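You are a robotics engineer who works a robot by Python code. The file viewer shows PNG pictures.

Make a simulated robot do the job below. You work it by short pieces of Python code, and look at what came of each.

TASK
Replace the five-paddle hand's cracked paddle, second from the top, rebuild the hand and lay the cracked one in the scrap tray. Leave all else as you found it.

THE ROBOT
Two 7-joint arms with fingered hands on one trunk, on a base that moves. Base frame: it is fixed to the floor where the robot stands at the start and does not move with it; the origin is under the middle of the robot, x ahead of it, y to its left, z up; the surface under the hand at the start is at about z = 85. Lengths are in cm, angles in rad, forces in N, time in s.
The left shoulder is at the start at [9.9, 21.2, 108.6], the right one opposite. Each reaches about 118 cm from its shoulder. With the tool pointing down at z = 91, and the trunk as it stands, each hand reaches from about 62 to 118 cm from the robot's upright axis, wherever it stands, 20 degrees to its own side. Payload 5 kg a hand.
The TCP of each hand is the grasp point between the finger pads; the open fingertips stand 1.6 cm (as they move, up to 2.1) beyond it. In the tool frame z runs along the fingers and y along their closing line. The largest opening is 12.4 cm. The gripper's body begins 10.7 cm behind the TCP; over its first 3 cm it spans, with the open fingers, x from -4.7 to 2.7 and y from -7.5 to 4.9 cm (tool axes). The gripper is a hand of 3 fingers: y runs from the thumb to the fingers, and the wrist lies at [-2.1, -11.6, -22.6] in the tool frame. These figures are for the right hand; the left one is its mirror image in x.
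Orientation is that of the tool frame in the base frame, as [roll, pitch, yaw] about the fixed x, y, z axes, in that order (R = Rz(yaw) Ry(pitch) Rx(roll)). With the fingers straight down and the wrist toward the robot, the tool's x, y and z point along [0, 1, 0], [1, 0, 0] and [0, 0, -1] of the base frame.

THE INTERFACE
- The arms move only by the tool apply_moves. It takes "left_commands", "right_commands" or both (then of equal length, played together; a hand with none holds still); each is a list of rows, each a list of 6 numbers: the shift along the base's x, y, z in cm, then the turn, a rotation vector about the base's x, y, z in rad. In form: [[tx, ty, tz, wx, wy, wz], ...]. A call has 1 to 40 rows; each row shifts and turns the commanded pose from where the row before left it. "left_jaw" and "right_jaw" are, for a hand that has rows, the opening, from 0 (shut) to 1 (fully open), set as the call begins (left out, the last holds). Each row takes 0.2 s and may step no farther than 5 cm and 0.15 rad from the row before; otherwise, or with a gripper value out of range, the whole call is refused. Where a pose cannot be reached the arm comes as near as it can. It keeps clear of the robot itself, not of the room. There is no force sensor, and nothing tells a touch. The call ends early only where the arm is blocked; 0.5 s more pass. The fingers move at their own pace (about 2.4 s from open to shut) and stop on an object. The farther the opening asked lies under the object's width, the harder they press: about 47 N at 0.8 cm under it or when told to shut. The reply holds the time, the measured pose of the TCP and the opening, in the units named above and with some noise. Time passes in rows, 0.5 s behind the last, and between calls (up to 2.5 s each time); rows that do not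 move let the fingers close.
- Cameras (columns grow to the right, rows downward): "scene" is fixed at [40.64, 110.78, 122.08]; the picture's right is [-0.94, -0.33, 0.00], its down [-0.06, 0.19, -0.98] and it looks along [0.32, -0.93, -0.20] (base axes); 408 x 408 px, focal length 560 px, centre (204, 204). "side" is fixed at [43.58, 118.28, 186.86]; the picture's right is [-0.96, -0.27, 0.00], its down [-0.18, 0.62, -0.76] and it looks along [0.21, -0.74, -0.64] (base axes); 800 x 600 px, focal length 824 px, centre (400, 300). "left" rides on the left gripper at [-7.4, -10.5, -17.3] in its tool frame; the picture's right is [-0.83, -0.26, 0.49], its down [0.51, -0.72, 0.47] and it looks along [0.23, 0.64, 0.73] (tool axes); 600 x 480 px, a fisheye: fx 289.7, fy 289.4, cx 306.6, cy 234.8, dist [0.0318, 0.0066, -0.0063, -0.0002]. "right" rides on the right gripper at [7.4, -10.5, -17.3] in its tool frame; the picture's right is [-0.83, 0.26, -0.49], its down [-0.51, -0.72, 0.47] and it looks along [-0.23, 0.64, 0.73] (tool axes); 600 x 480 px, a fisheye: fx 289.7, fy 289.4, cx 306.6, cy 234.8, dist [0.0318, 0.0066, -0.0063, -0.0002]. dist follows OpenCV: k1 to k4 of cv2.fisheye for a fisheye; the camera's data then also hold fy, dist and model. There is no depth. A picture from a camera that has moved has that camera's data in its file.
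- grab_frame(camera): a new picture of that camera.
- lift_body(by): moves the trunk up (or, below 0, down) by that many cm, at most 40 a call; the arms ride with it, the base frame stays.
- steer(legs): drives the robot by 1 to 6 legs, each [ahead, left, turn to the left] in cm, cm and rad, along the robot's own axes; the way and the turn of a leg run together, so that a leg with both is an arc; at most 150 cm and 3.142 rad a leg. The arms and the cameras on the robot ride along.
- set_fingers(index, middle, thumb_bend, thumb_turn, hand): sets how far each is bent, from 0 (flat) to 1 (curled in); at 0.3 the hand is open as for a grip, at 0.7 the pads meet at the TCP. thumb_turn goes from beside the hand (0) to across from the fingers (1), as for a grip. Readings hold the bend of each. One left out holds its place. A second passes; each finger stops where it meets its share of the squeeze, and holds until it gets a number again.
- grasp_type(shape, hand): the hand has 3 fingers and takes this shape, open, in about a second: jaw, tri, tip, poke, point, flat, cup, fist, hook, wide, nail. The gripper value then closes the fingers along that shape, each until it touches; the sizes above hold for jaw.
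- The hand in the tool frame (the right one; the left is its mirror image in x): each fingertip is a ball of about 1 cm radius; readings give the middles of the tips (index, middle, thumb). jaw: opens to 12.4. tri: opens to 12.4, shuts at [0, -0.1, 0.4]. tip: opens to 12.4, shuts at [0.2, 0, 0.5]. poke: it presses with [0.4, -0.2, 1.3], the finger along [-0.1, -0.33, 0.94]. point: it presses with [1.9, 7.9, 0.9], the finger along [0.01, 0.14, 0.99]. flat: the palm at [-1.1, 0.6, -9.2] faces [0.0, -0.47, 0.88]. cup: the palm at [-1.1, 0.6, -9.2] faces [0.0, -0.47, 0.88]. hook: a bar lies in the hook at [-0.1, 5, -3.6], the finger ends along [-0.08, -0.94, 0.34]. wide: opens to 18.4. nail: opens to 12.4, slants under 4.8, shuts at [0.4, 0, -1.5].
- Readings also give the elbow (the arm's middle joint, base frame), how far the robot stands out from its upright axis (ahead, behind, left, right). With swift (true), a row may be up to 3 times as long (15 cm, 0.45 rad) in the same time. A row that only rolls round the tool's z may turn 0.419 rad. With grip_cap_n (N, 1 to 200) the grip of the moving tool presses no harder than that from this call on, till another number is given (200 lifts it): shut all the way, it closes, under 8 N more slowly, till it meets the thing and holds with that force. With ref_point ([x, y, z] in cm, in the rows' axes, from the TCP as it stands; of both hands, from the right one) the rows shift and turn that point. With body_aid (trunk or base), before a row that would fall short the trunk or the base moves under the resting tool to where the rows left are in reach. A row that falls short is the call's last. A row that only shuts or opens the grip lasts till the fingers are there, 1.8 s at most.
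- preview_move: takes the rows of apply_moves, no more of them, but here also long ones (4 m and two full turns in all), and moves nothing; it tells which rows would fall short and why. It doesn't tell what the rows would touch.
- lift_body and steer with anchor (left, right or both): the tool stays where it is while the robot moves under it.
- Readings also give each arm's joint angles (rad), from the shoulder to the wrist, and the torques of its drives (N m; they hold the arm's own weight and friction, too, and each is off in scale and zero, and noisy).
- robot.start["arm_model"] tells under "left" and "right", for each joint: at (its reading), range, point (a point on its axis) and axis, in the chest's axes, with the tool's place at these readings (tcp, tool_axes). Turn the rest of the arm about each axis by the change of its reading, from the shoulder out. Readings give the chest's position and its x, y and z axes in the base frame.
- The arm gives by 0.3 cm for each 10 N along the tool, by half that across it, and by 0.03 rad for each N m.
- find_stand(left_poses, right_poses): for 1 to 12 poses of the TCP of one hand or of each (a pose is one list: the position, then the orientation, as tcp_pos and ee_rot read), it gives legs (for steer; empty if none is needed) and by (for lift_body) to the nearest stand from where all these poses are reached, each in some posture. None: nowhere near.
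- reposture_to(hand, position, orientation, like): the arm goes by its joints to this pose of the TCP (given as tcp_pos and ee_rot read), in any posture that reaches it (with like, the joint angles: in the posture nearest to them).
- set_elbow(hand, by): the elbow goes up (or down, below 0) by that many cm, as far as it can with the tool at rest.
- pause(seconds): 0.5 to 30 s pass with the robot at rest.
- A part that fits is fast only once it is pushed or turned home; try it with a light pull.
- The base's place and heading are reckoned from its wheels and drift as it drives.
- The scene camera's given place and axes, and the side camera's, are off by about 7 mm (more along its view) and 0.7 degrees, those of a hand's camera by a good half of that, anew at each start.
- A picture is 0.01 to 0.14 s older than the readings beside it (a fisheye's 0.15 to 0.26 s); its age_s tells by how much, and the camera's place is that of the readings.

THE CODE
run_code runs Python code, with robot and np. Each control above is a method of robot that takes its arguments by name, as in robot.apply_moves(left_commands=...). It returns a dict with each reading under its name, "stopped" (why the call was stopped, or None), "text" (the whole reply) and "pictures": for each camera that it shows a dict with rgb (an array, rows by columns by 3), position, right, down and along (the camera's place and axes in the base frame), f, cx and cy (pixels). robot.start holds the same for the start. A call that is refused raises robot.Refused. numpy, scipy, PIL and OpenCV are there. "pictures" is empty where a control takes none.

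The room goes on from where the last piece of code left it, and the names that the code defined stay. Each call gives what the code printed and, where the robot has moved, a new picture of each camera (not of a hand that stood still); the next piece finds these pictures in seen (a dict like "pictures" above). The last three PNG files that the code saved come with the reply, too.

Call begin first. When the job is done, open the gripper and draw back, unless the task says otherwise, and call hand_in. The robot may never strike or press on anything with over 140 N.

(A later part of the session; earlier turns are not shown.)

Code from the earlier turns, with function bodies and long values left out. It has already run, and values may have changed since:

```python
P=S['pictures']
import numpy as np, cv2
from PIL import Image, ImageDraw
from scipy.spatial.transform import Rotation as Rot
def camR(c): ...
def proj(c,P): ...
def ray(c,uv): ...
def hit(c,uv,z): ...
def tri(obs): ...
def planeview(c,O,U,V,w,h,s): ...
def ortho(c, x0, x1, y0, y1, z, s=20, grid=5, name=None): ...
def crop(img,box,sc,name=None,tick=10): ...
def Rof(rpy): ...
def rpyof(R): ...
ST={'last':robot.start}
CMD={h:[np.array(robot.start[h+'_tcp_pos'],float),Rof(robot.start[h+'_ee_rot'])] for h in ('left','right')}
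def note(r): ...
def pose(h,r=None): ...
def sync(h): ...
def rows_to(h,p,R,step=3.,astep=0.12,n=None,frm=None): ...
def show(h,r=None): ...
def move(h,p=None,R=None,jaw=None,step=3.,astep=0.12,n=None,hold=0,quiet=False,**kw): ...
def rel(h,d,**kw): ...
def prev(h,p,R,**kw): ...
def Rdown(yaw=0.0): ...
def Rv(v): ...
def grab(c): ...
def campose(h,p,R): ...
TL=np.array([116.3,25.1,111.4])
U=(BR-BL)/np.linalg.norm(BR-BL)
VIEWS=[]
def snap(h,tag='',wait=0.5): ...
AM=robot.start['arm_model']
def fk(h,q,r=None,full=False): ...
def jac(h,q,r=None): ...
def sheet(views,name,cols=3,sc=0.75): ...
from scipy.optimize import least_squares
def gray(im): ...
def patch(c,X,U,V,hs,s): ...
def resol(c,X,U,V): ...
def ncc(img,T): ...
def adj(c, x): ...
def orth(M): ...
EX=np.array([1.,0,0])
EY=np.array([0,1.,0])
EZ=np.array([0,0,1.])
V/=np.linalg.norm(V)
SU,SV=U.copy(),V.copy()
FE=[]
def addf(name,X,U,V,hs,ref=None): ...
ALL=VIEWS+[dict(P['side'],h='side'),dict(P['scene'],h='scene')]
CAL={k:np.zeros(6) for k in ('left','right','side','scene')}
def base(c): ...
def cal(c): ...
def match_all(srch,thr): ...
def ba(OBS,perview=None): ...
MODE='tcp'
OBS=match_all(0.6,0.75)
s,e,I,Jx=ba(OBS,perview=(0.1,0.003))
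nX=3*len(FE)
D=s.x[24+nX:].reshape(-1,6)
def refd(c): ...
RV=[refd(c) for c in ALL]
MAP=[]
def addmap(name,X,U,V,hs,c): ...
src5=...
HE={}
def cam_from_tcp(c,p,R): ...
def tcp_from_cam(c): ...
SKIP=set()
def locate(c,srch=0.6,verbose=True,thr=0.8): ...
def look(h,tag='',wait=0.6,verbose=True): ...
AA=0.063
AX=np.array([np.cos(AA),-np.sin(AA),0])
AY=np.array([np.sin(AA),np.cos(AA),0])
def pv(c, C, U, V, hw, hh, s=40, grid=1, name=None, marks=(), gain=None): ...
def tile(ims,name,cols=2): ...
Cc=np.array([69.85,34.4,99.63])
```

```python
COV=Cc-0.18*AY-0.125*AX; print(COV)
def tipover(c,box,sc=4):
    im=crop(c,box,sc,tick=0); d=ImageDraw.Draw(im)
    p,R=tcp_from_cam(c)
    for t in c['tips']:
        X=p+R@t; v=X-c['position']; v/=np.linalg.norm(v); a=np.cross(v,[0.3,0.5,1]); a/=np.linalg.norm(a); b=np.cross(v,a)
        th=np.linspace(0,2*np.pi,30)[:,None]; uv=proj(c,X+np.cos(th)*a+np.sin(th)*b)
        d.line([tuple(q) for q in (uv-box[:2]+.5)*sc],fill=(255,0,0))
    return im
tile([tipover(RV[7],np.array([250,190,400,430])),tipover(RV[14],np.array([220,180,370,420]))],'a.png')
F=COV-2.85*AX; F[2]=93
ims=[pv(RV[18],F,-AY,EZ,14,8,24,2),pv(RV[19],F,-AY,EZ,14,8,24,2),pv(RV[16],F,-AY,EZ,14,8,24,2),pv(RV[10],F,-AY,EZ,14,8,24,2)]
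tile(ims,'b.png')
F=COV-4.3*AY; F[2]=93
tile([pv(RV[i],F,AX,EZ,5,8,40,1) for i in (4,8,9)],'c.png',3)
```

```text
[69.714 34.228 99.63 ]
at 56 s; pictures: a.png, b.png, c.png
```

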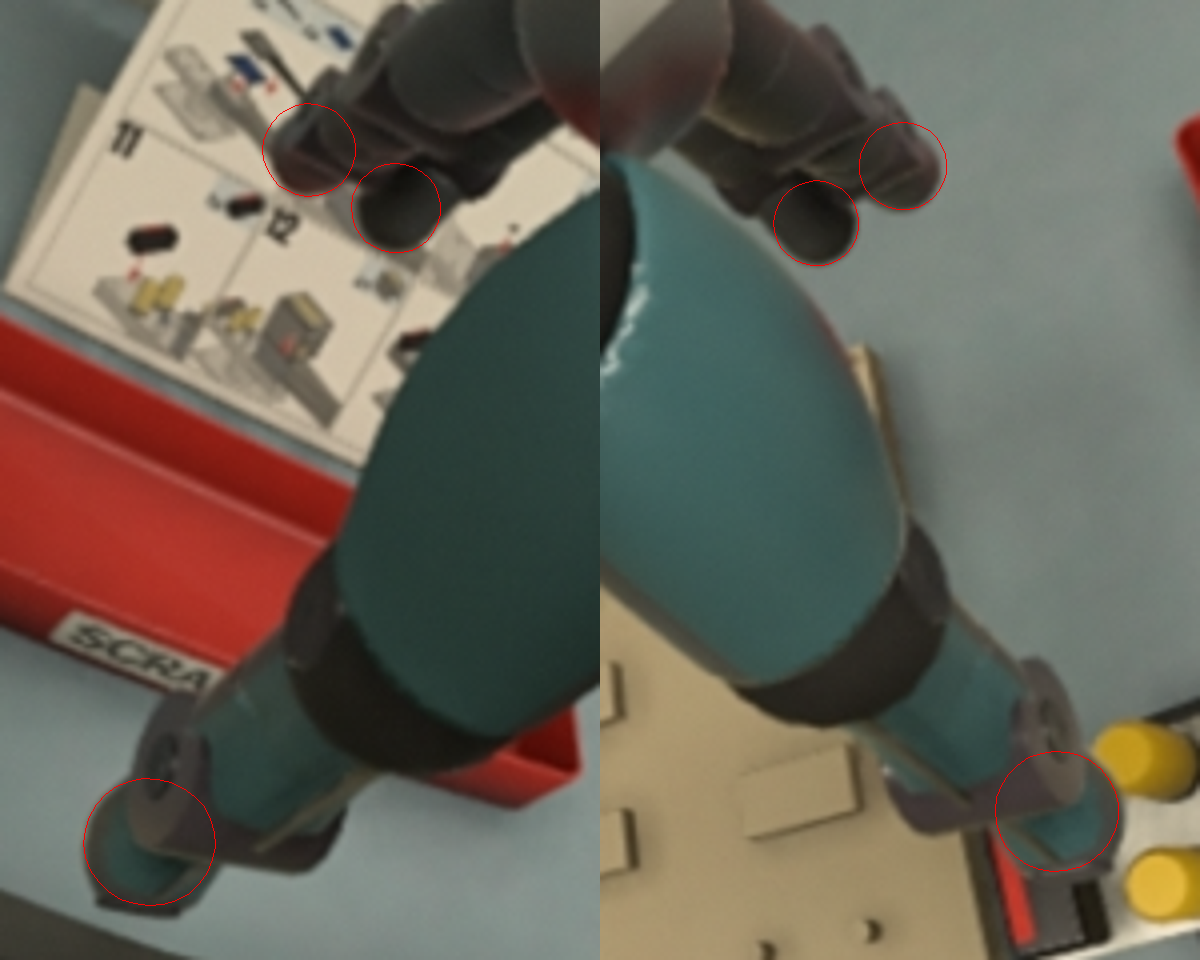

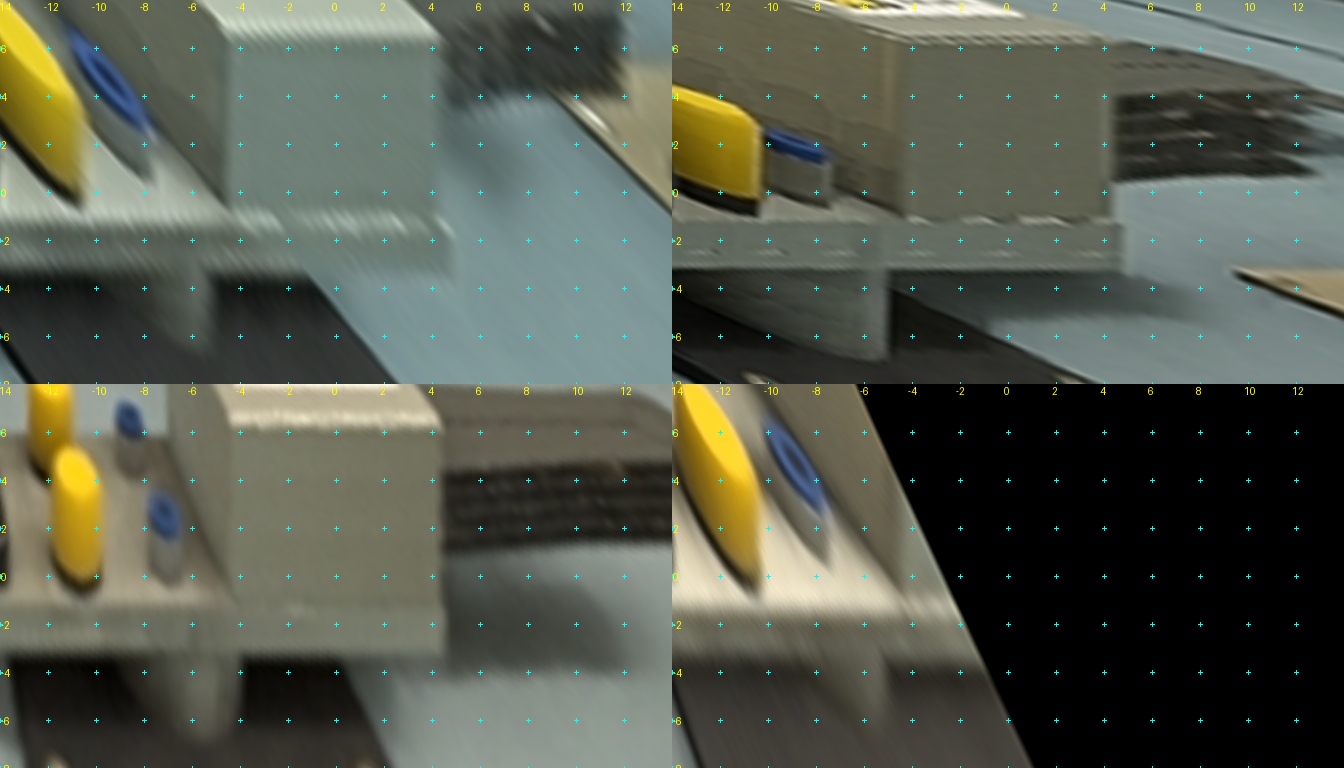

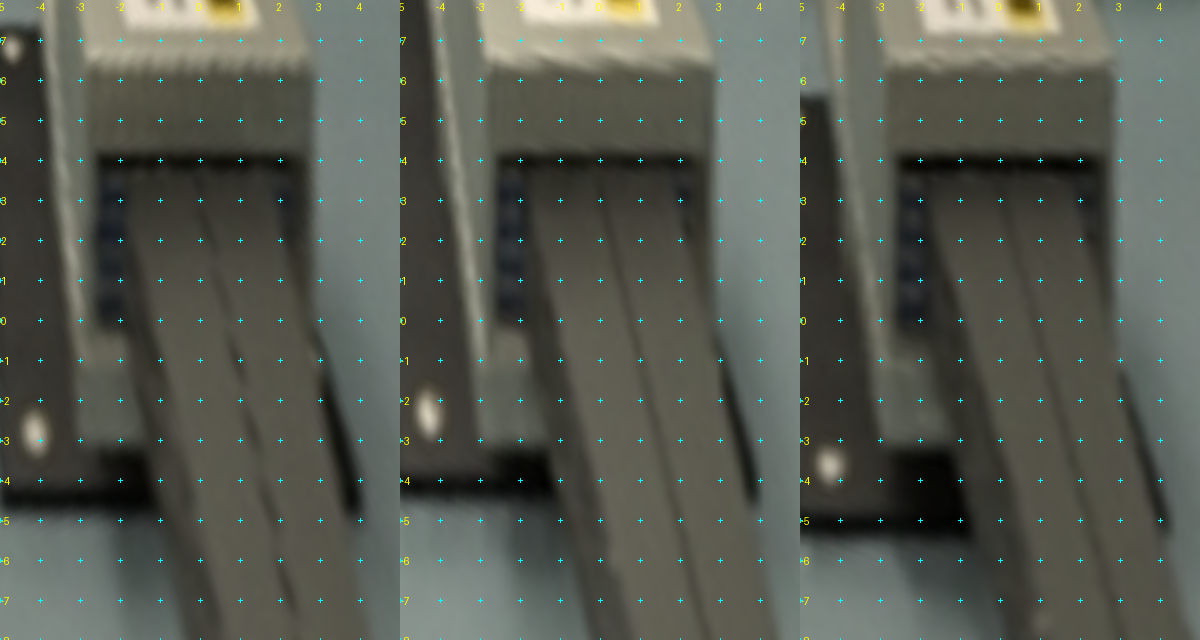

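```python
src6=r'''
OFF={h:[np.zeros(3),np.zeros(3)] for h in ('left','right')}   # real minus commanded
def go(h,p,R,**kw):
    return move(h,np.asarray(p,float)-OFF[h][0],Rv(-OFF[h][1])@R,**kw)
def upd(h,c,g=1.):
    OFF[h][0]=OFF[h][0]+g*(c['vp']-CMD[h][0]-OFF[h][0]); OFF[h][1]=OFF[h][1]+g*(Rot.from_matrix(c['vR']@CMD[h][1].T).as_rotvec()-OFF[h][1])
def perr(c,p,R): return c['vp']-p, Rot.from_matrix(c['vR']@R.T).as_rotvec()
def servo(h,p,R,tol=0.04,atol=0.004,it=4,wait=0.7,g=0.9,**kw):
    p=np.asarray(p,float)
    r=go(h,p,R,quiet=True,**kw)
    for k in range(it+1):
        if r.get('stopped'): return None
        c=look(h,'servo',wait,verbose=False); e,w=perr(c,p,R)
        print(' servo',h,'n',c['n'],'err',np.round(e,3),np.round(w,4),'read-vis',np.round(c['tp']-c['vp'],2))
        if (np.abs(e).max()<tol and np.abs(w).max()<atol) or k==it: break
        upd(h,c,g); r=go(h,p,R,quiet=True)
    return c
'''
open('h6.py','w').write(src6); exec(src6)
RA=Rdown(-AA)
OFF['left'][0]=np.array([0.3,0,-0.1])
r=go('left',[72,36,110],RA,jaw=0.72)
c=servo('left',[COV[0],COV[1],104],RA)
print(ST['last']['left_fingertips'],ST['last']['left_joint angles'])
```

```text
left t 57.2 pos [ 71.88  36.   110.01] rpy [-3.14, -0.005, 1.506] open 8.81 err [ 0.18  0.   -0.09] [ 0.005  0.001 -0.002]
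 servo left n 21 err [ 0.03   0.002 -0.047] [ 0.004  0.001 -0.001] read-vis [0.02 0.05 0.07]
 servo left n 23 err [-0.034  0.016  0.017] [-0.004 -0.002 -0.001] read-vis [ 0.08 -0.03 -0.07]
 servo left n 21 err [-0.033  0.03   0.013] [ 0.004  0.001 -0.   ] read-vis [ 0.07 -0.04 -0.06]
 servo left n 22 err [ 0.009 -0.106  0.022] [-0.004 -0.002 -0.001] read-vis [ 0.05 -0.01 -0.02]
 servo left n 21 err [-0.032  0.027  0.013] [ 0.004  0.001 -0.   ] read-vis [-0.02  0.13 -0.06]
[[-0.78, 5.45, 0.5], [1.55, 5.38, 0.42], [-0.02, -5.5, 0.4]] [0.257, 2.082, 0.522, 2.051, 1.59, -0.937, 0.785]
at 64 s; pictures: scene, left, side
```

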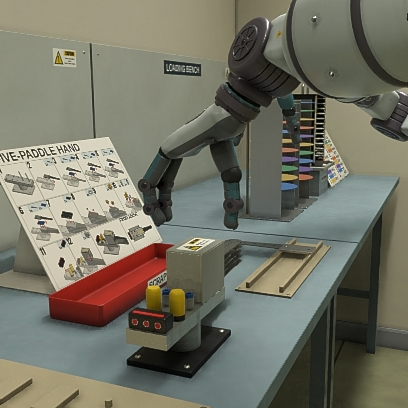

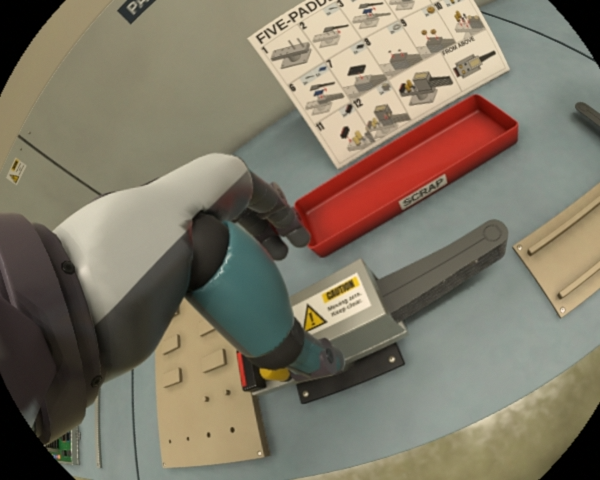

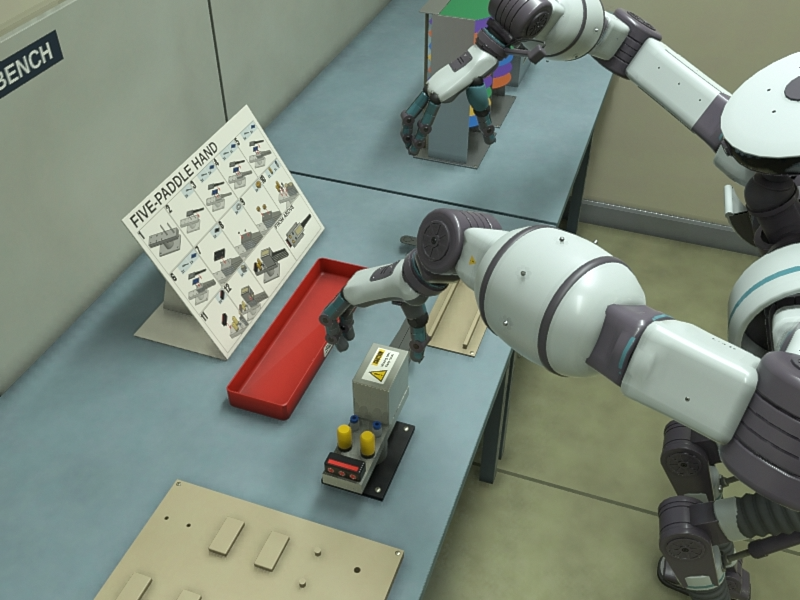

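```python
src7=r'''
def upd(h,c,g=1.,ga=0.4):
    OFF[h][0]=OFF[h][0]+g*(c['vp']-CMD[h][0]-OFF[h][0]); OFF[h][1]=OFF[h][1]+ga*(Rot.from_matrix(c['vR']@CMD[h][1].T).as_rotvec()-OFF[h][1])
def servo(h,p,R,tol=0.05,atol=0.007,it=3,wait=0.7,g=0.8,**kw):
    p=np.asarray(p,float)
    r=go(h,p,R,quiet=True,**kw)
    for k in range(it+1):
        if r.get('stopped'): return None
        c=look(h,'servo',wait,verbose=False); e,w=perr(c,p,R)
        print(' servo',h,'n',c['n'],'err',np.round(e,3),np.round(w,4),'read-vis',np.round(c['tp']-c['vp'],2))
        if (np.abs(e).max()<tol and np.abs(w).max()<atol) or k==it: break
        upd(h,c,g); r=go(h,p,R,quiet=True)
    return c
def grip(h,jaw,cap=None,n=8):
    kw={} if cap is None else dict(grip_cap_n=cap)
    r=note(robot.apply_moves(**{h+'_commands':[[0]*6]*n,h+'_jaw':float(jaw)},**kw))
    print('grip',h,'open',r[h+'_opening'],'tips',r[h+'_fingertips'],'bend',r[h+'_bend'],'pos',r[h+'_tcp_pos']); return r
def wrench(h,r=None,r0=None):
    r=r or ST['last']; J=jac(h,r[h+'_joint angles'],r).copy(); J[:3]/=100
    t=np.array(r[h+'_joint torques'])-np.array(r0[h+'_joint torques'])
    return np.linalg.lstsq(J.T,t,rcond=None)[0]
'''
open('h7.py','w').write(src7); exec(src7)
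OFF['left'][1]*=0.5
c=servo('left',[COV[0],COV[1],97.6],RA,step=1.5)
r0=ST['last']
r=grip('left',0,15,10)
c=look('left','covergrip'); COVGRIP=(c['vp'].copy(),c['vR'].copy()); cCovGrip=c
print(wrench('left',r0=r0))
```

```text
servo left n 15 err [-0.075  0.063  0.007] [ 0.004  0.001 -0.001] read-vis [0.02 0.01 0.  ]
 servo left n 15 err [0.046 0.    0.02 ] [ 0.004  0.001 -0.   ] read-vis [-0.1   0.05 -0.13]
grip left open 5.2 tips [[-0.79, 3.45, 0.44], [1.58, 3.62, 0.44], [0.05, -3.77, 0.31]] bend [0.54, 0.53, 0.54, 1.0] pos [69.7, 34.26, 97.47]
loc left 15 res 0.11 tcp [69.805 34.211 97.59 ] vis-read [ 0.11 -0.05  0.12] [-0.     0.001  0.001]
[-1.16  -0.494 -0.605  0.192 -0.081  0.183]
at 71 s; pictures: scene, left, side
```

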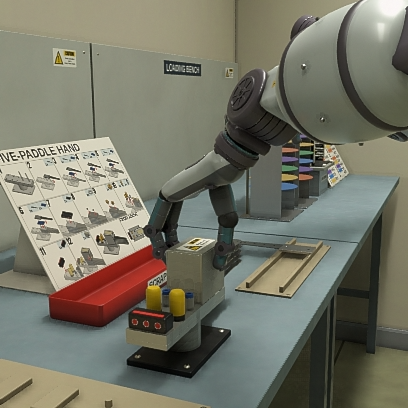

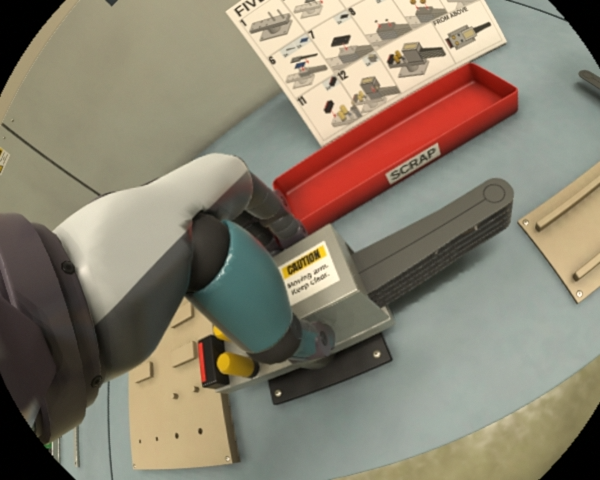

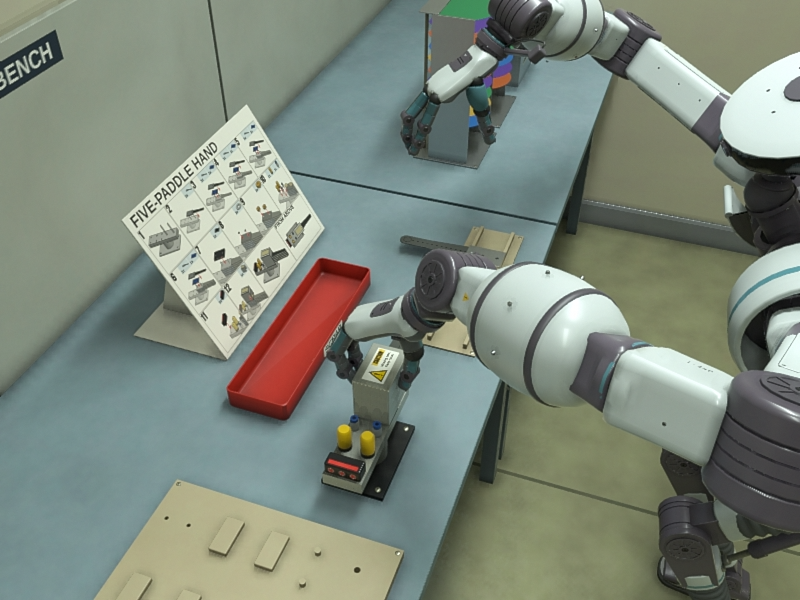

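```python
SKIP|={'lab1','lab2'}
def lab(c,Xg=None):
    # where the cover's label is, taken as carried by the hand since the grip
    out=[]
    for f in MAP:
        if f['name']=='lab2':
            Rr=c['vR']@COVGRIP[1].T; X=c['vp']+Rr@(f['X']-COVGRIP[0])
            I,ok=patch(c,X,Rr@f['U'],Rr@f['V'],f['hs']+1.0,f['s']); m,dx,dy=ncc(I,f['T']); print('label',round(m,2),round(dx/f['s'],3),round(dy/f['s'],3))
lab(cCovGrip)
r0=ST['last']
r=rel('left',[0,0,1.0],step=0.25)
c=look('left'); lab(c); print(wrench('left',r0=r0))
```

```text
label 0.94 -0.004 0.004
left t 72.0 pos [69.73 34.29 98.5 ] rpy [-3.141, -0.005, 1.509] open 4.68 err [ 0.23  0.06 -0.19] [ 0.006 -0.001  0.   ]
loc left 16 res 0.08 tcp [69.76  34.271 98.544] vis-read [ 0.02 -0.02  0.07] [-0.001  0.    -0.002]
label 0.88 -0.362 -0.014
[ 3.103 -1.955  1.146  0.317  0.332  0.105]
at 73 s; pictures: scene, left, side
```

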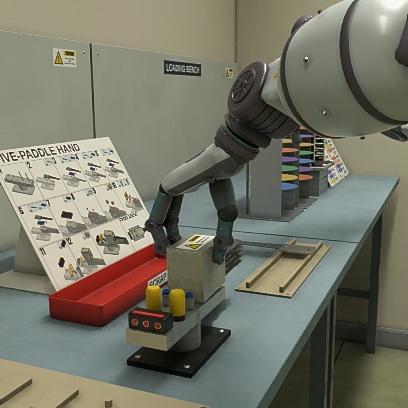

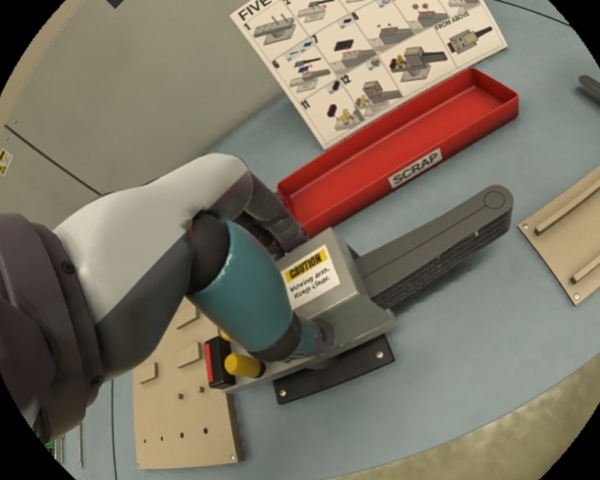

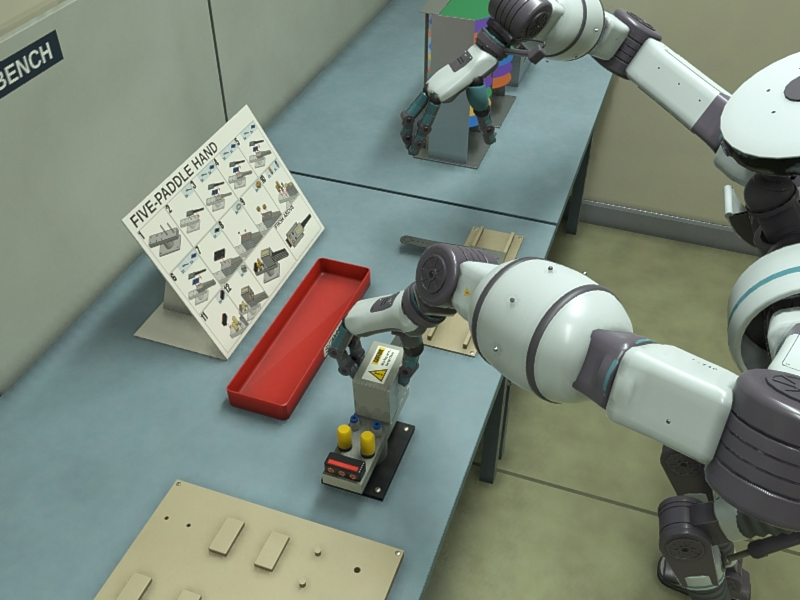

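```python
r=ST['last']; print(r['left_fingertips'],r['left_bend'],r['left_opening'])
def fix(name,c=None):
    c=c or grab(name); d=dict(c); d.update(RV[18 if name=='side' else 19]['ref_pose']); d['h']=name; return d
cs=fix('scene'); cd=fix('side')
tile([crop(cs,(130,200,260,340),5),crop(RV[19],(130,200,260,340),5)],'a.png')
tile([crop(cd,(315,310,435,450),5),crop(RV[18],(315,310,435,450),5)],'b.png')
tile([crop(c,(240,200,420,380),4),crop(cCovGrip,(240,200,420,380),4)],'c.png')
```

```text
[[-0.83, 3.14, 0.41], [1.66, 3.26, 0.42], [-0.02, -3.5, 0.38]] [0.56, 0.56, 0.55, 1.0] 4.68
at 73 s; pictures: a.png, b.png, c.png
```

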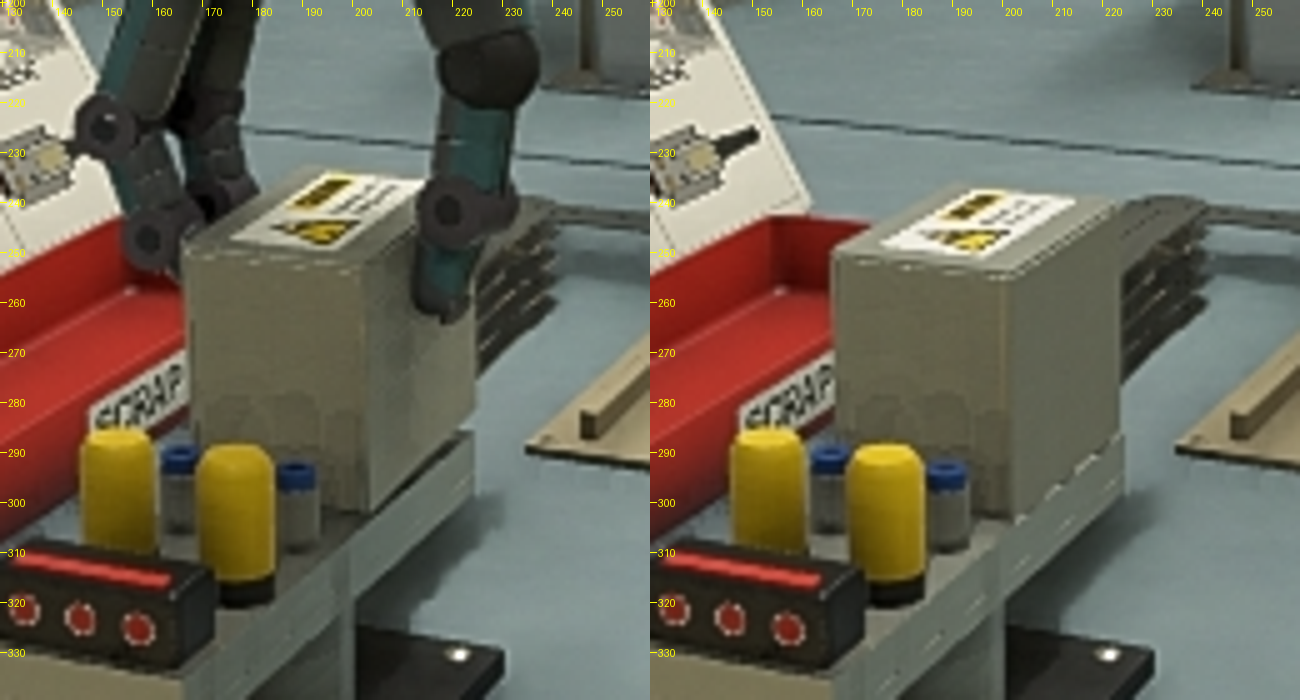

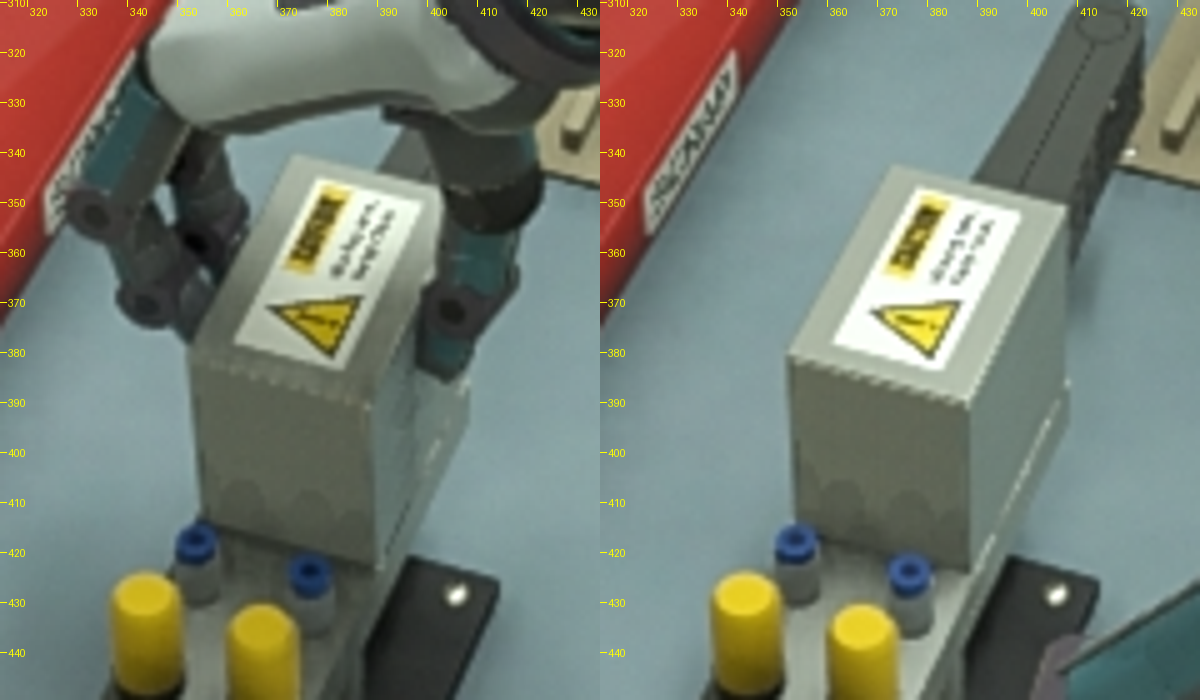

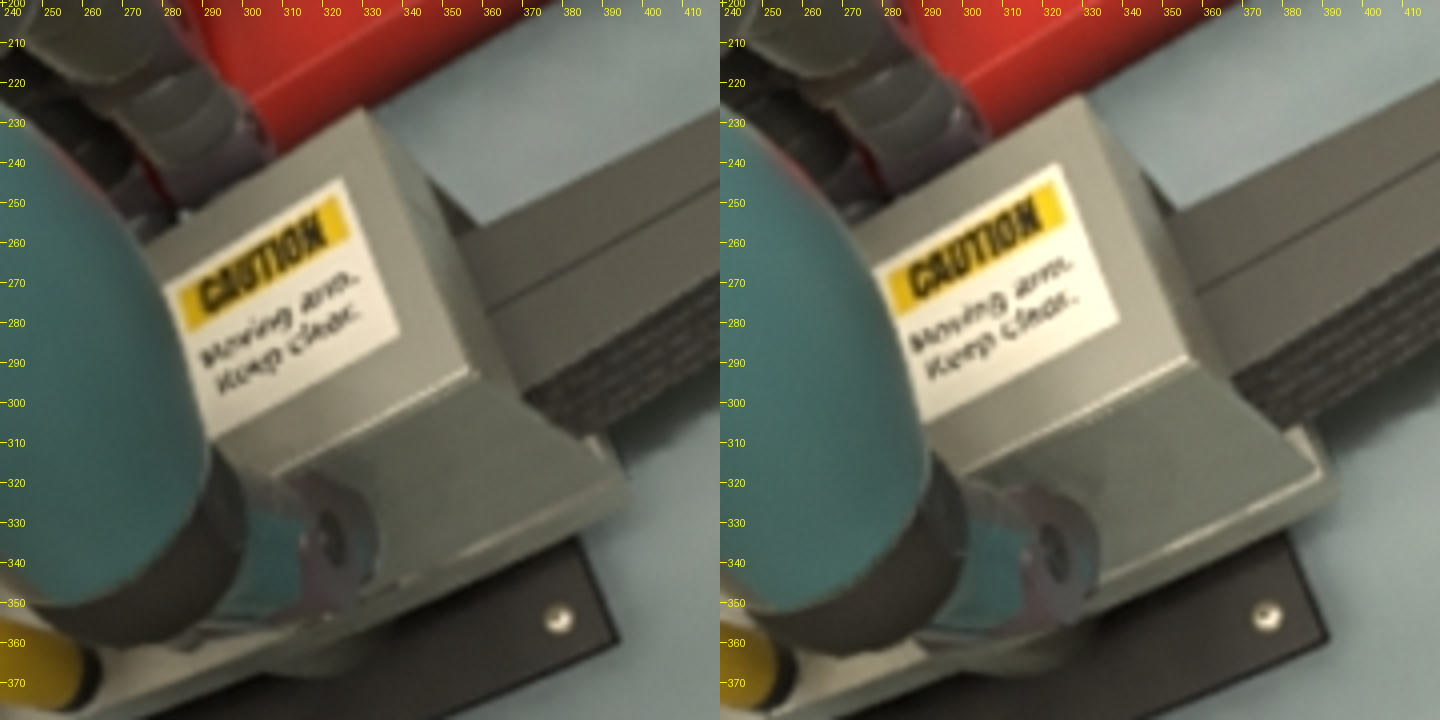

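```python
r=note(robot.pause(seconds=1.0)); print(r['left_opening'],r['left_fingertips'])
r=rel('left',[0,0,-0.8],step=0.25)
print(r['left_fingertips'])
r=grip('left',0,6,6)
c=look('left'); lab(c)
cs=fix('scene')
tile([crop(cs,(130,200,260,340),5),crop(c,(240,200,420,380),4)],'a.png')
```

```text
4.68 [[-0.83, 3.14, 0.41], [1.66, 3.26, 0.42], [-0.02, -3.5, 0.38]]
left t 74.9 pos [69.74 34.2  98.04] rpy [3.137, -0.006, 1.504] open 4.67 err [ 0.24 -0.03  0.15] [ 0.007 -0.006 -0.005]
[[-0.83, 3.14, 0.41], [1.66, 3.26, 0.42], [-0.02, -3.51, 0.25]]
grip left open 4.82 tips [[-0.81, 3.22, 0.51], [1.66, 3.24, 0.49], [0.03, -3.59, 0.29]] bend [0.56, 0.55, 0.54, 1.0] pos [69.67, 34.33, 98.0]
loc left 15 res 0.08 tcp [69.798 34.219 98.066] vis-read [ 0.14 -0.11  0.04] [-0.001 -0.002 -0.001]
label 0.89 -0.407 -0.176
at 77 s; pictures: scene, left, side, a.png
```

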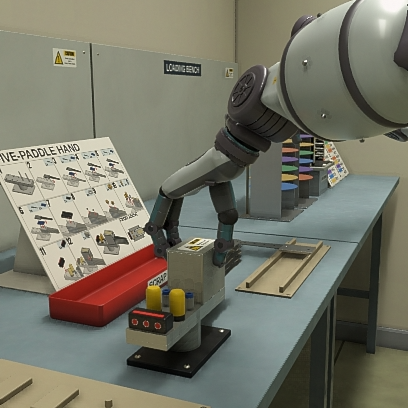

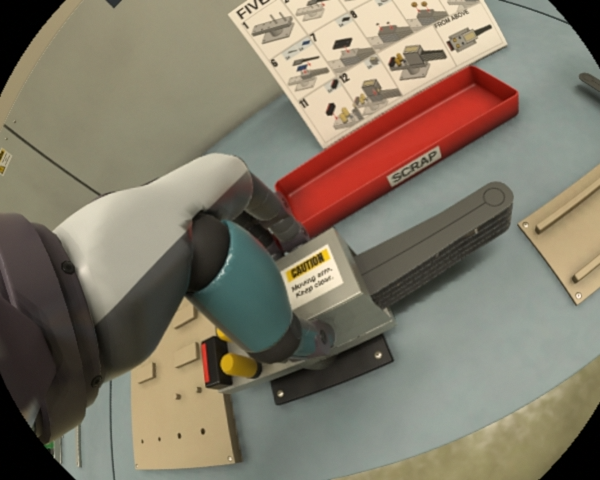

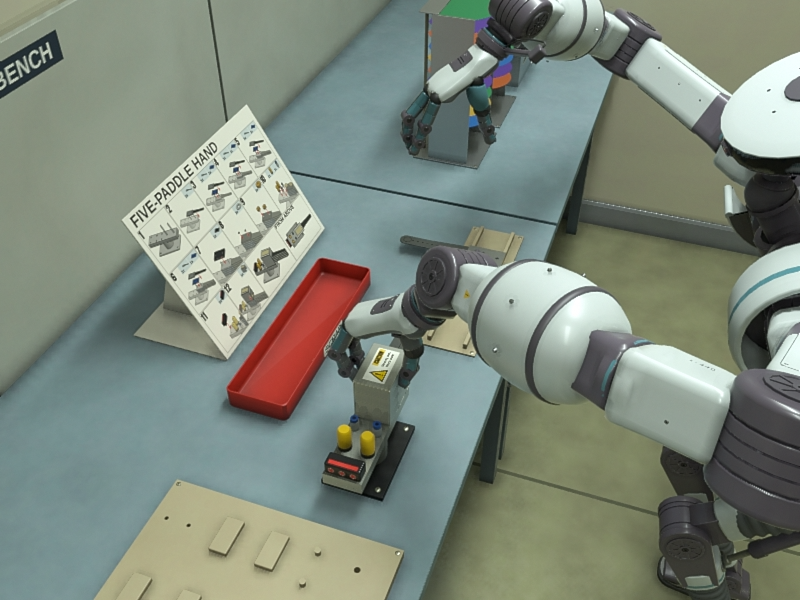

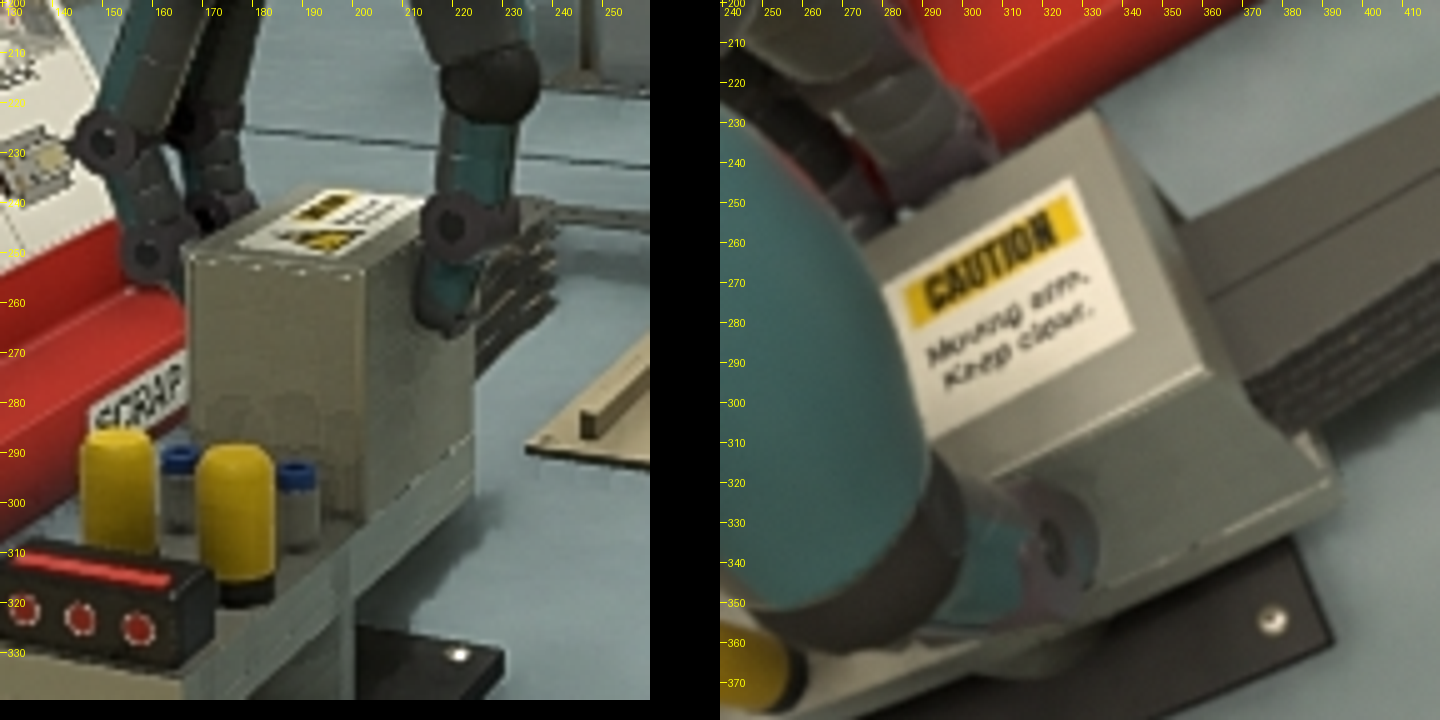

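```python
r=rel('left',[0,0,0.25],quiet=True)
r=grip('left',0.62,None,5)
c=servo('left',[COV[0]+0.05,COV[1]+0.3,96.6],RA,step=1.0,it=1)
for f in MAP:
    if f['name']=='lab2':
        I,ok=patch(c,f['X'],f['U'],f['V'],f['hs']+1.0,f['s']); m,dx,dy=ncc(I,f['T']); print('label vs start',m,dx/f['s'],dy/f['s'])
for cap in (2,5,10,20):
    r=grip('left',0,cap,12 if cap==2 else 6)
c=look('left'); COVGRIP=(c['vp'].copy(),c['vR'].copy()); cCovGrip=c; lab(c)
cs=fix('scene')
tile([crop(cs,(130,200,260,340),5),crop(c,(240,200,420,380),4)],'a.png')
```

```text
grip left open 7.6 tips [[-0.8, 4.78, 0.5], [1.62, 4.79, 0.54], [0.11, -4.82, 0.47]] bend [0.45, 0.46, 0.46, 1.0] pos [69.8, 34.26, 98.0]
 servo left n 13 err [0.038 0.026 0.012] [ 0.003  0.002 -0.001] read-vis [-0.02 -0.04 -0.02]
label vs start 0.9215070009231567 -0.08811742618515983 0.013531491491250991
grip left open 5.08 tips [[-0.83, 3.34, 0.43], [1.53, 3.52, 0.54], [0.04, -3.8, 0.43]] bend [0.54, 0.54, 0.53, 1.0] pos [69.83, 34.51, 96.6]
grip left open 5.07 tips [[-0.83, 3.34, 0.43], [1.62, 3.34, 0.59], [-0.04, -3.67, 0.31]] bend [0.54, 0.54, 0.53, 1.0] pos [69.79, 34.38, 96.92]
grip left open 5.03 tips [[-0.8, 3.29, 0.47], [1.63, 3.36, 0.39], [-0.04, -3.67, 0.31]] bend [0.55, 0.55, 0.52, 1.0] pos [69.79, 34.35, 97.46]
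grip left open 4.98 tips [[-0.79, 3.16, 0.4], [1.56, 3.21, 0.44], [-0.16, -3.61, 0.32]] bend [0.56, 0.55, 0.53, 1.0] pos [69.89, 34.31, 97.82]
loc left 16 res 0.10 tcp [69.843 34.345 97.853] vis-read [-0.05  0.03  0.01] [-0.     0.001 -0.   ]
label 0.94 0.006 0.011
at 91 s; pictures: scene, side, a.png
```

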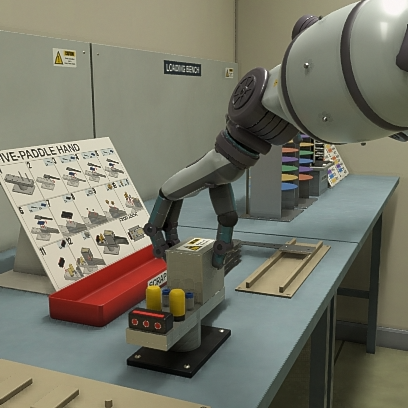

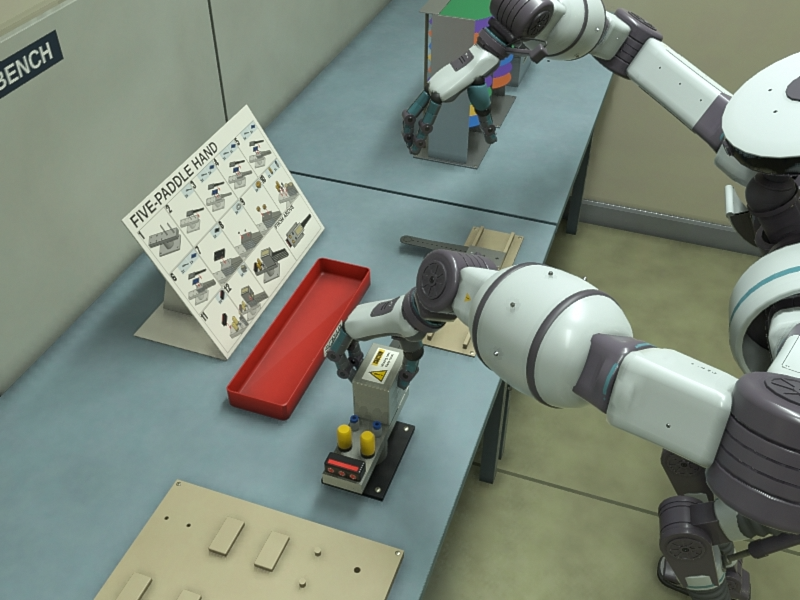

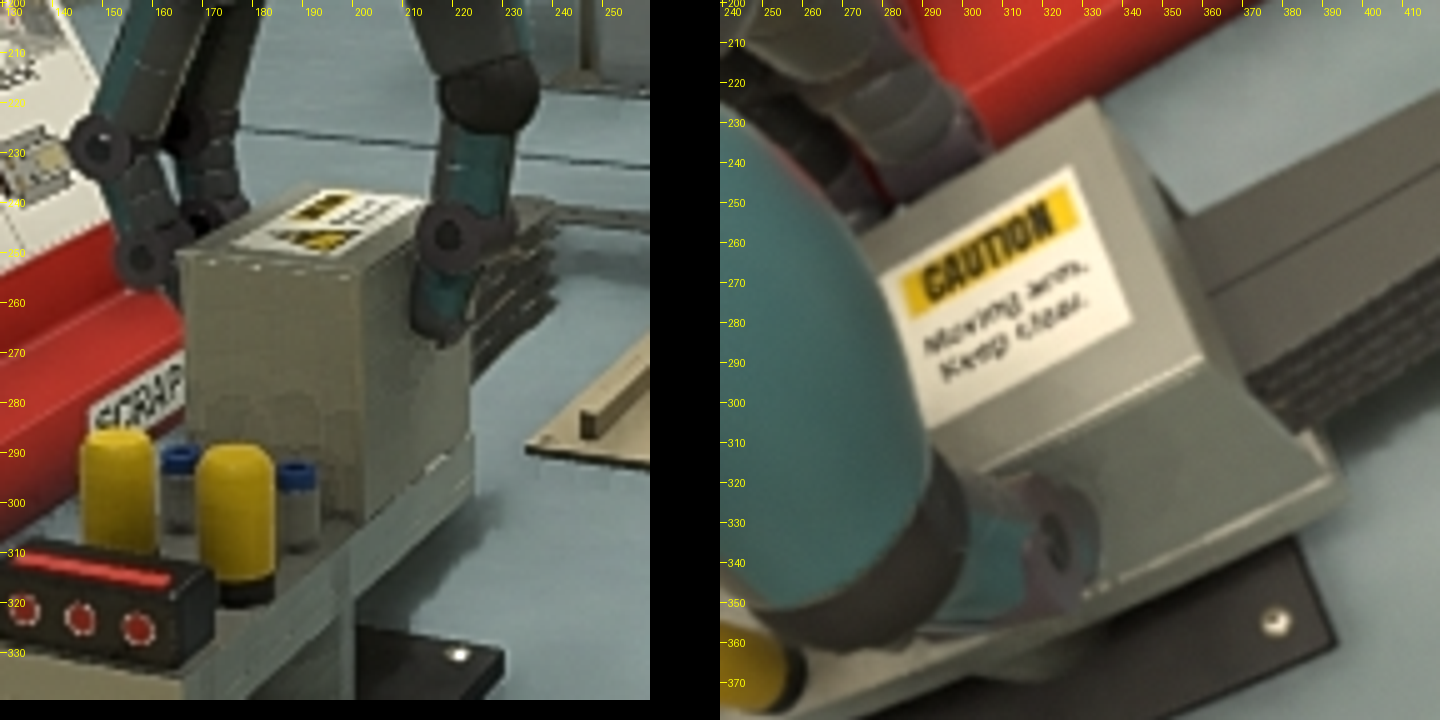

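```python
r=note(robot.pause(seconds=0.5)); show('left'); print(wrench('left',r0=r0)); print(r['text'])
src8=r'''
def handpts(h,shape='jaw',op=12.4):
    sx=1 if h=='right' else -1; o=op/2+1
    P=[[0.9,o,0.4,1.1],[-1.6,o,0.4,1.1],[0,-o,0.3,1.1],[0.9,o+1.2,-2.5,1.3],[-1.6,o+1.2,-2.5,1.3],[0.9,o*0.5+3.5,-6.5,1.5],[-1.6,o*0.5+3.5,-6.5,1.5],
       [0,-o,-2.5,1.3],[0,-o*0.5-2.5,-6.5,1.6],[-0.5,2,-10,3.2],[-0.5,-2.5,-12,3.5],[-1,-6,-16,3.5],[-2.1,-11.6,-22.6,6],[7.4,-10.5,-17.3,2.5]]
    P=np.array(P,float); P[:,0]*=sx; return P
BOX=[((54,-60,60),(130,130,85.2)),((66,29.5,85),(74.5,51,99.8)),((66.5,13,91),(72,31,97.2)),((83,-3,85),(97,37,89.2)),((56,-26,85),(81,14,87.5)),((60,52,85),(98,81,87.5)),((98,-19,85),(120,27,112))]
def clear(h,p,R,op=12.4,extra=()):
    H=handpts(h,op=op); W=p+H[:,:3]@R.T; best=1e9
    for lo,hi in list(BOX)+list(extra):
        d=np.linalg.norm(np.maximum(np.maximum(np.array(lo)-W,W-np.array(hi)),0),axis=1)-H[:,3]; best=min(best,d.min())
    return best
def ik(h,p,R,q0=None,w=0.02):
    r=ST['last']; q0=np.array(r[h+'_joint angles']) if q0 is None else np.array(q0); rg=np.array(AM[h]['range'])
    def res(q):
        pp,RR=fk(h,q,r); return np.r_[pp-p,30*Rot.from_matrix(RR@R.T).as_rotvec(),w*(q-q0)]
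    s=least_squares(res,np.clip(q0,rg[:,0]+.06,rg[:,1]-.06),bounds=(rg[:,0]+.05,rg[:,1]-.05),max_nfev=40)
    return s.x,np.linalg.norm(s.fun[:6])
def armpts(h,q):
    p,R,pts,axs=fk(h,q,None,True); out=[]
    for a,b,ra in ((pts[1],pts[3],7),(pts[3],pts[5],8),(pts[5],pts[6],7)):
        for t in np.linspace(0,1,6): out.append(np.r_[a+(b-a)*t,ra])
    return np.array(out)
def eye(h,target,campos,uv,roll):
    # tool pose that puts the camera at campos with target at pixel uv; roll about the line of sight
    c=cam_from_tcp(dict(P[h],h=h),np.zeros(3),np.eye(3)); dt=ray(c,uv)
    d=np.asarray(target,float)-campos; d/=np.linalg.norm(d)
    def fr(d,z):
        b=z-d*(z@d); b/=np.linalg.norm(b); return np.array([d,b,np.cross(d,b)]).T
    R=Rv(d*roll)@fr(d,np.array([0,0,-1.]))@fr(dt,np.array([0,0,1.])).T
    return np.asarray(campos,float)-R@HE[h][0],R
def spheres(h,p,R,q,op=6):
    H=handpts(h,op=op); return np.vstack([np.c_[p+H[:,:3]@R.T,H[:,3]],armpts(h,q)])
def gap(A,B): return (np.linalg.norm(A[:,None,:3]-B[None,:,:3],axis=2)-A[:,None,3]-B[None,:,3]).min()
def boxgap(A):
    return min((np.linalg.norm(np.maximum(np.maximum(np.array(lo)-A[:,:3],A[:,:3]-np.array(hi)),0),axis=1)-A[:,3]).min() for lo,hi in BOX)
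def find_eye(h,target,campos,other=None,op=0,top=4):
    o='left' if h=='right' else 'right'
    if other is None: other=[spheres(o,*pose(o),ST['last'][o+'_joint angles'])]
    out=[]
    for uv in [(150,110),(110,230),(200,200),(260,90),(150,340),(200,300)]:
        if h=='left': uv=(613-uv[0],uv[1])
        for roll in np.arange(-2.4,2.5,0.3):
            p,R=eye(h,target,np.array(campos,float),uv,roll)
            if clear(h,p,R,op)<2.5: continue
            q,e=ik(h,p,R)
            if e>0.1: continue
            A=spheres(h,p,R,q,op); g=min(gap(A,B) for B in other); b=boxgap(A)
            if g>3 and b>2.5: out.append((np.abs(q-np.array(ST['last'][h+'_joint angles'])).sum(),uv,round(roll,2),p,R,q,g,b))
    out.sort(key=lambda x:x[0])
    for o_ in out[:top]: print(round(o_[0],2),o_[1],o_[2],o_[3],rpyof(o_[4]),o_[5],'gap %.1f box %.1f'%o_[6:])
    return out
'''
open('h8.py','w').write(src8); exec(src8)
E=find_eye('right',[69.7,34,98],[68,11,106])
```

```text
left t 91.3 pos [69.89 34.32 97.84] rpy [3.132, -0.002, 1.505] open 4.96 err [ 0.34 -0.21  1.15] [ 0.003 -0.011 -0.004]
[ -0.138   0.473 -24.72    0.075  -0.259   0.154]
time: 91.3
left_tcp_pos: [69.89, 34.32, 97.84]
left_ee_rot: [3.132, -0.002, 1.505]
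left_opening: 4.96
left_shape: jaw
left_bend: [0.56, 0.55, 0.53, 1.0]
left_fingertips: [[-0.79, 3.16, 0.4], [1.56, 3.21, 0.44], [-0.16, -3.61, 0.32]]
left_joint angles: [0.18, 2.054, 0.485, 2.093, 1.447, -0.86, 0.869]
left_joint torques: [9.53, 20.34, 8.31, -2.47, 0.71, -0.87, -0.35]
left_elbow: [22.82, 62.77, 128.55]
right_tcp_pos: [69.92, -12.19, 112.08]
right_ee_rot: [3.135, -0.001, 2.07]
right_opening: 12.39
right_shape: jaw
right_bend: [0.3, 0.3, 0.3, 0.97]
right_fingertips: [[0.92, 7.15, 0.34], [-1.56, 7.23, 0.51], [0.03, -7.21, 0.17]]
right_joint angles: [2.375, 0.866, -1.197, 1.963, 1.496, -1.463, 0.627]
right_joint torques: [34.21, -4.16, 16.53, -3.52, -0.43, 1.17, 0.2]
right_elbow: [42.69, -55.25, 115.85]
trunk travel left (down, up): [-27.5, 28.8]
robot x, y, heading: [-0.12, 0.1, -0.0]
stands out: [79.5, 29.8, 72.2, 64.4]
chest position: [8.17, 0.01, 109.84]
chest axes: [[0.8085, 0.0006, -0.5885], [0.0, 1.0, 0.001], [0.5885, -0.0008, 0.8085]]
2.73 (150, 110) -0.3 [83.202 20.49  95.201] [2.719 0.064 2.617] [ 2.042  0.389 -1.305  1.616  1.192 -0.733  0.194] gap 10.3 box 4.2
2.96 (260, 90) -0.3 [81.05  22.035 93.929] [2.931 0.247 2.97 ] [ 2.086  0.302 -1.31   1.521  1.447 -0.909 -0.322] gap 6.2 box 3.6
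3.17 (150, 110) -0.6 [84.653 21.886 99.523] [2.604 0.324 2.693] [ 1.952  0.344 -1.147  1.633  1.058 -0.739 -0.058] gap 8.8 box 5.5
3.23 (260, 90) -0.6 [82.807 23.199 97.651] [2.915 0.53  3.064] [ 2.135  0.307 -1.341  1.567  1.329 -0.813 -0.444] gap 4.9 box 5.0
at 91 s; pictures: scene, side
```

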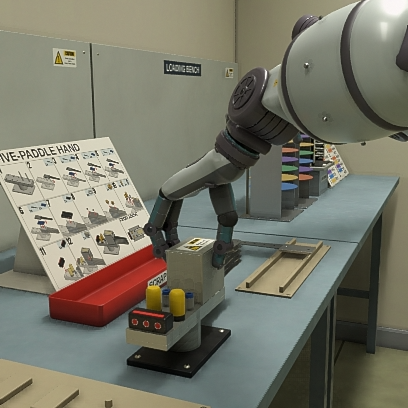

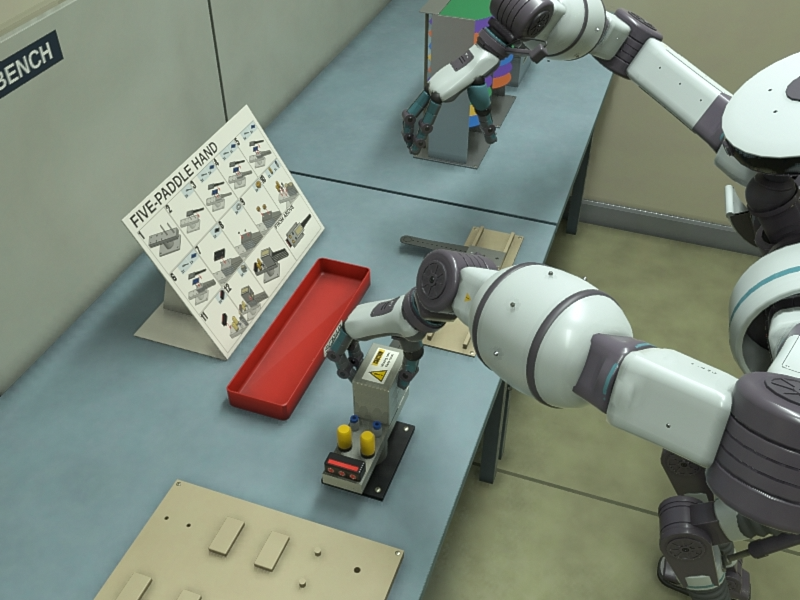

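```python
r=rel('left',[0,0,1.0],step=0.25); print(wrench('left',r0=r0), r['left_fingertips'])
_,uv,roll,pe,Re,qe,g,b=E[2]
r=move('right',[80,5,110],Rot.from_rotvec(0.5*Rot.from_matrix(Re@CMD['right'][1].T).as_rotvec()).as_matrix()@CMD['right'][1],jaw=0.1)
r=move('right',pe+[0,0,4],Re)
r=move('right',pe,Re)
ce=look('right')
uv=proj(ce,[69.7,34,98]); crop(ce,(uv[0]-110,uv[1]-100,uv[0]+110,uv[1]+110),5,'a.png',tick=20)
```

```text
left t 92.6 pos [69.78 34.52 98.  ] rpy [3.139, -0.002, 1.508] open 4.72 err [ 0.23 -0.01  0.31] [ 0.003 -0.004 -0.001]
[  0.573  -1.014 -12.164   0.402  -0.392   0.296] [[-0.89, 3.39, 0.5], [1.49, 3.33, 0.42], [-0.01, -3.54, 0.27]]
right t 95.6 pos [ 80.12   4.98 110.02] rpy [2.852, 0.119, 2.396] open 1.33 err [ 0.12 -0.02  0.02] [-0.001  0.002 -0.005]
right t 97.8 pos [ 84.62  21.91 103.42] rpy [2.603, 0.326, 2.691] open 1.25 err [-0.03  0.02 -0.1 ] [-0.    -0.002 -0.002]
right t 99.1 pos [84.64 21.86 99.4 ] rpy [2.6, 0.324, 2.692] open 1.25 err [-0.01 -0.03 -0.12] [ 0.003 -0.002 -0.   ]
loc right 4 res 0.07 tcp [84.652 21.8   99.333] vis-read [ 0.01 -0.05 -0.06] [ 0.001 -0.001  0.001]
at 101 s; pictures: scene, right, left, side, a.png
```

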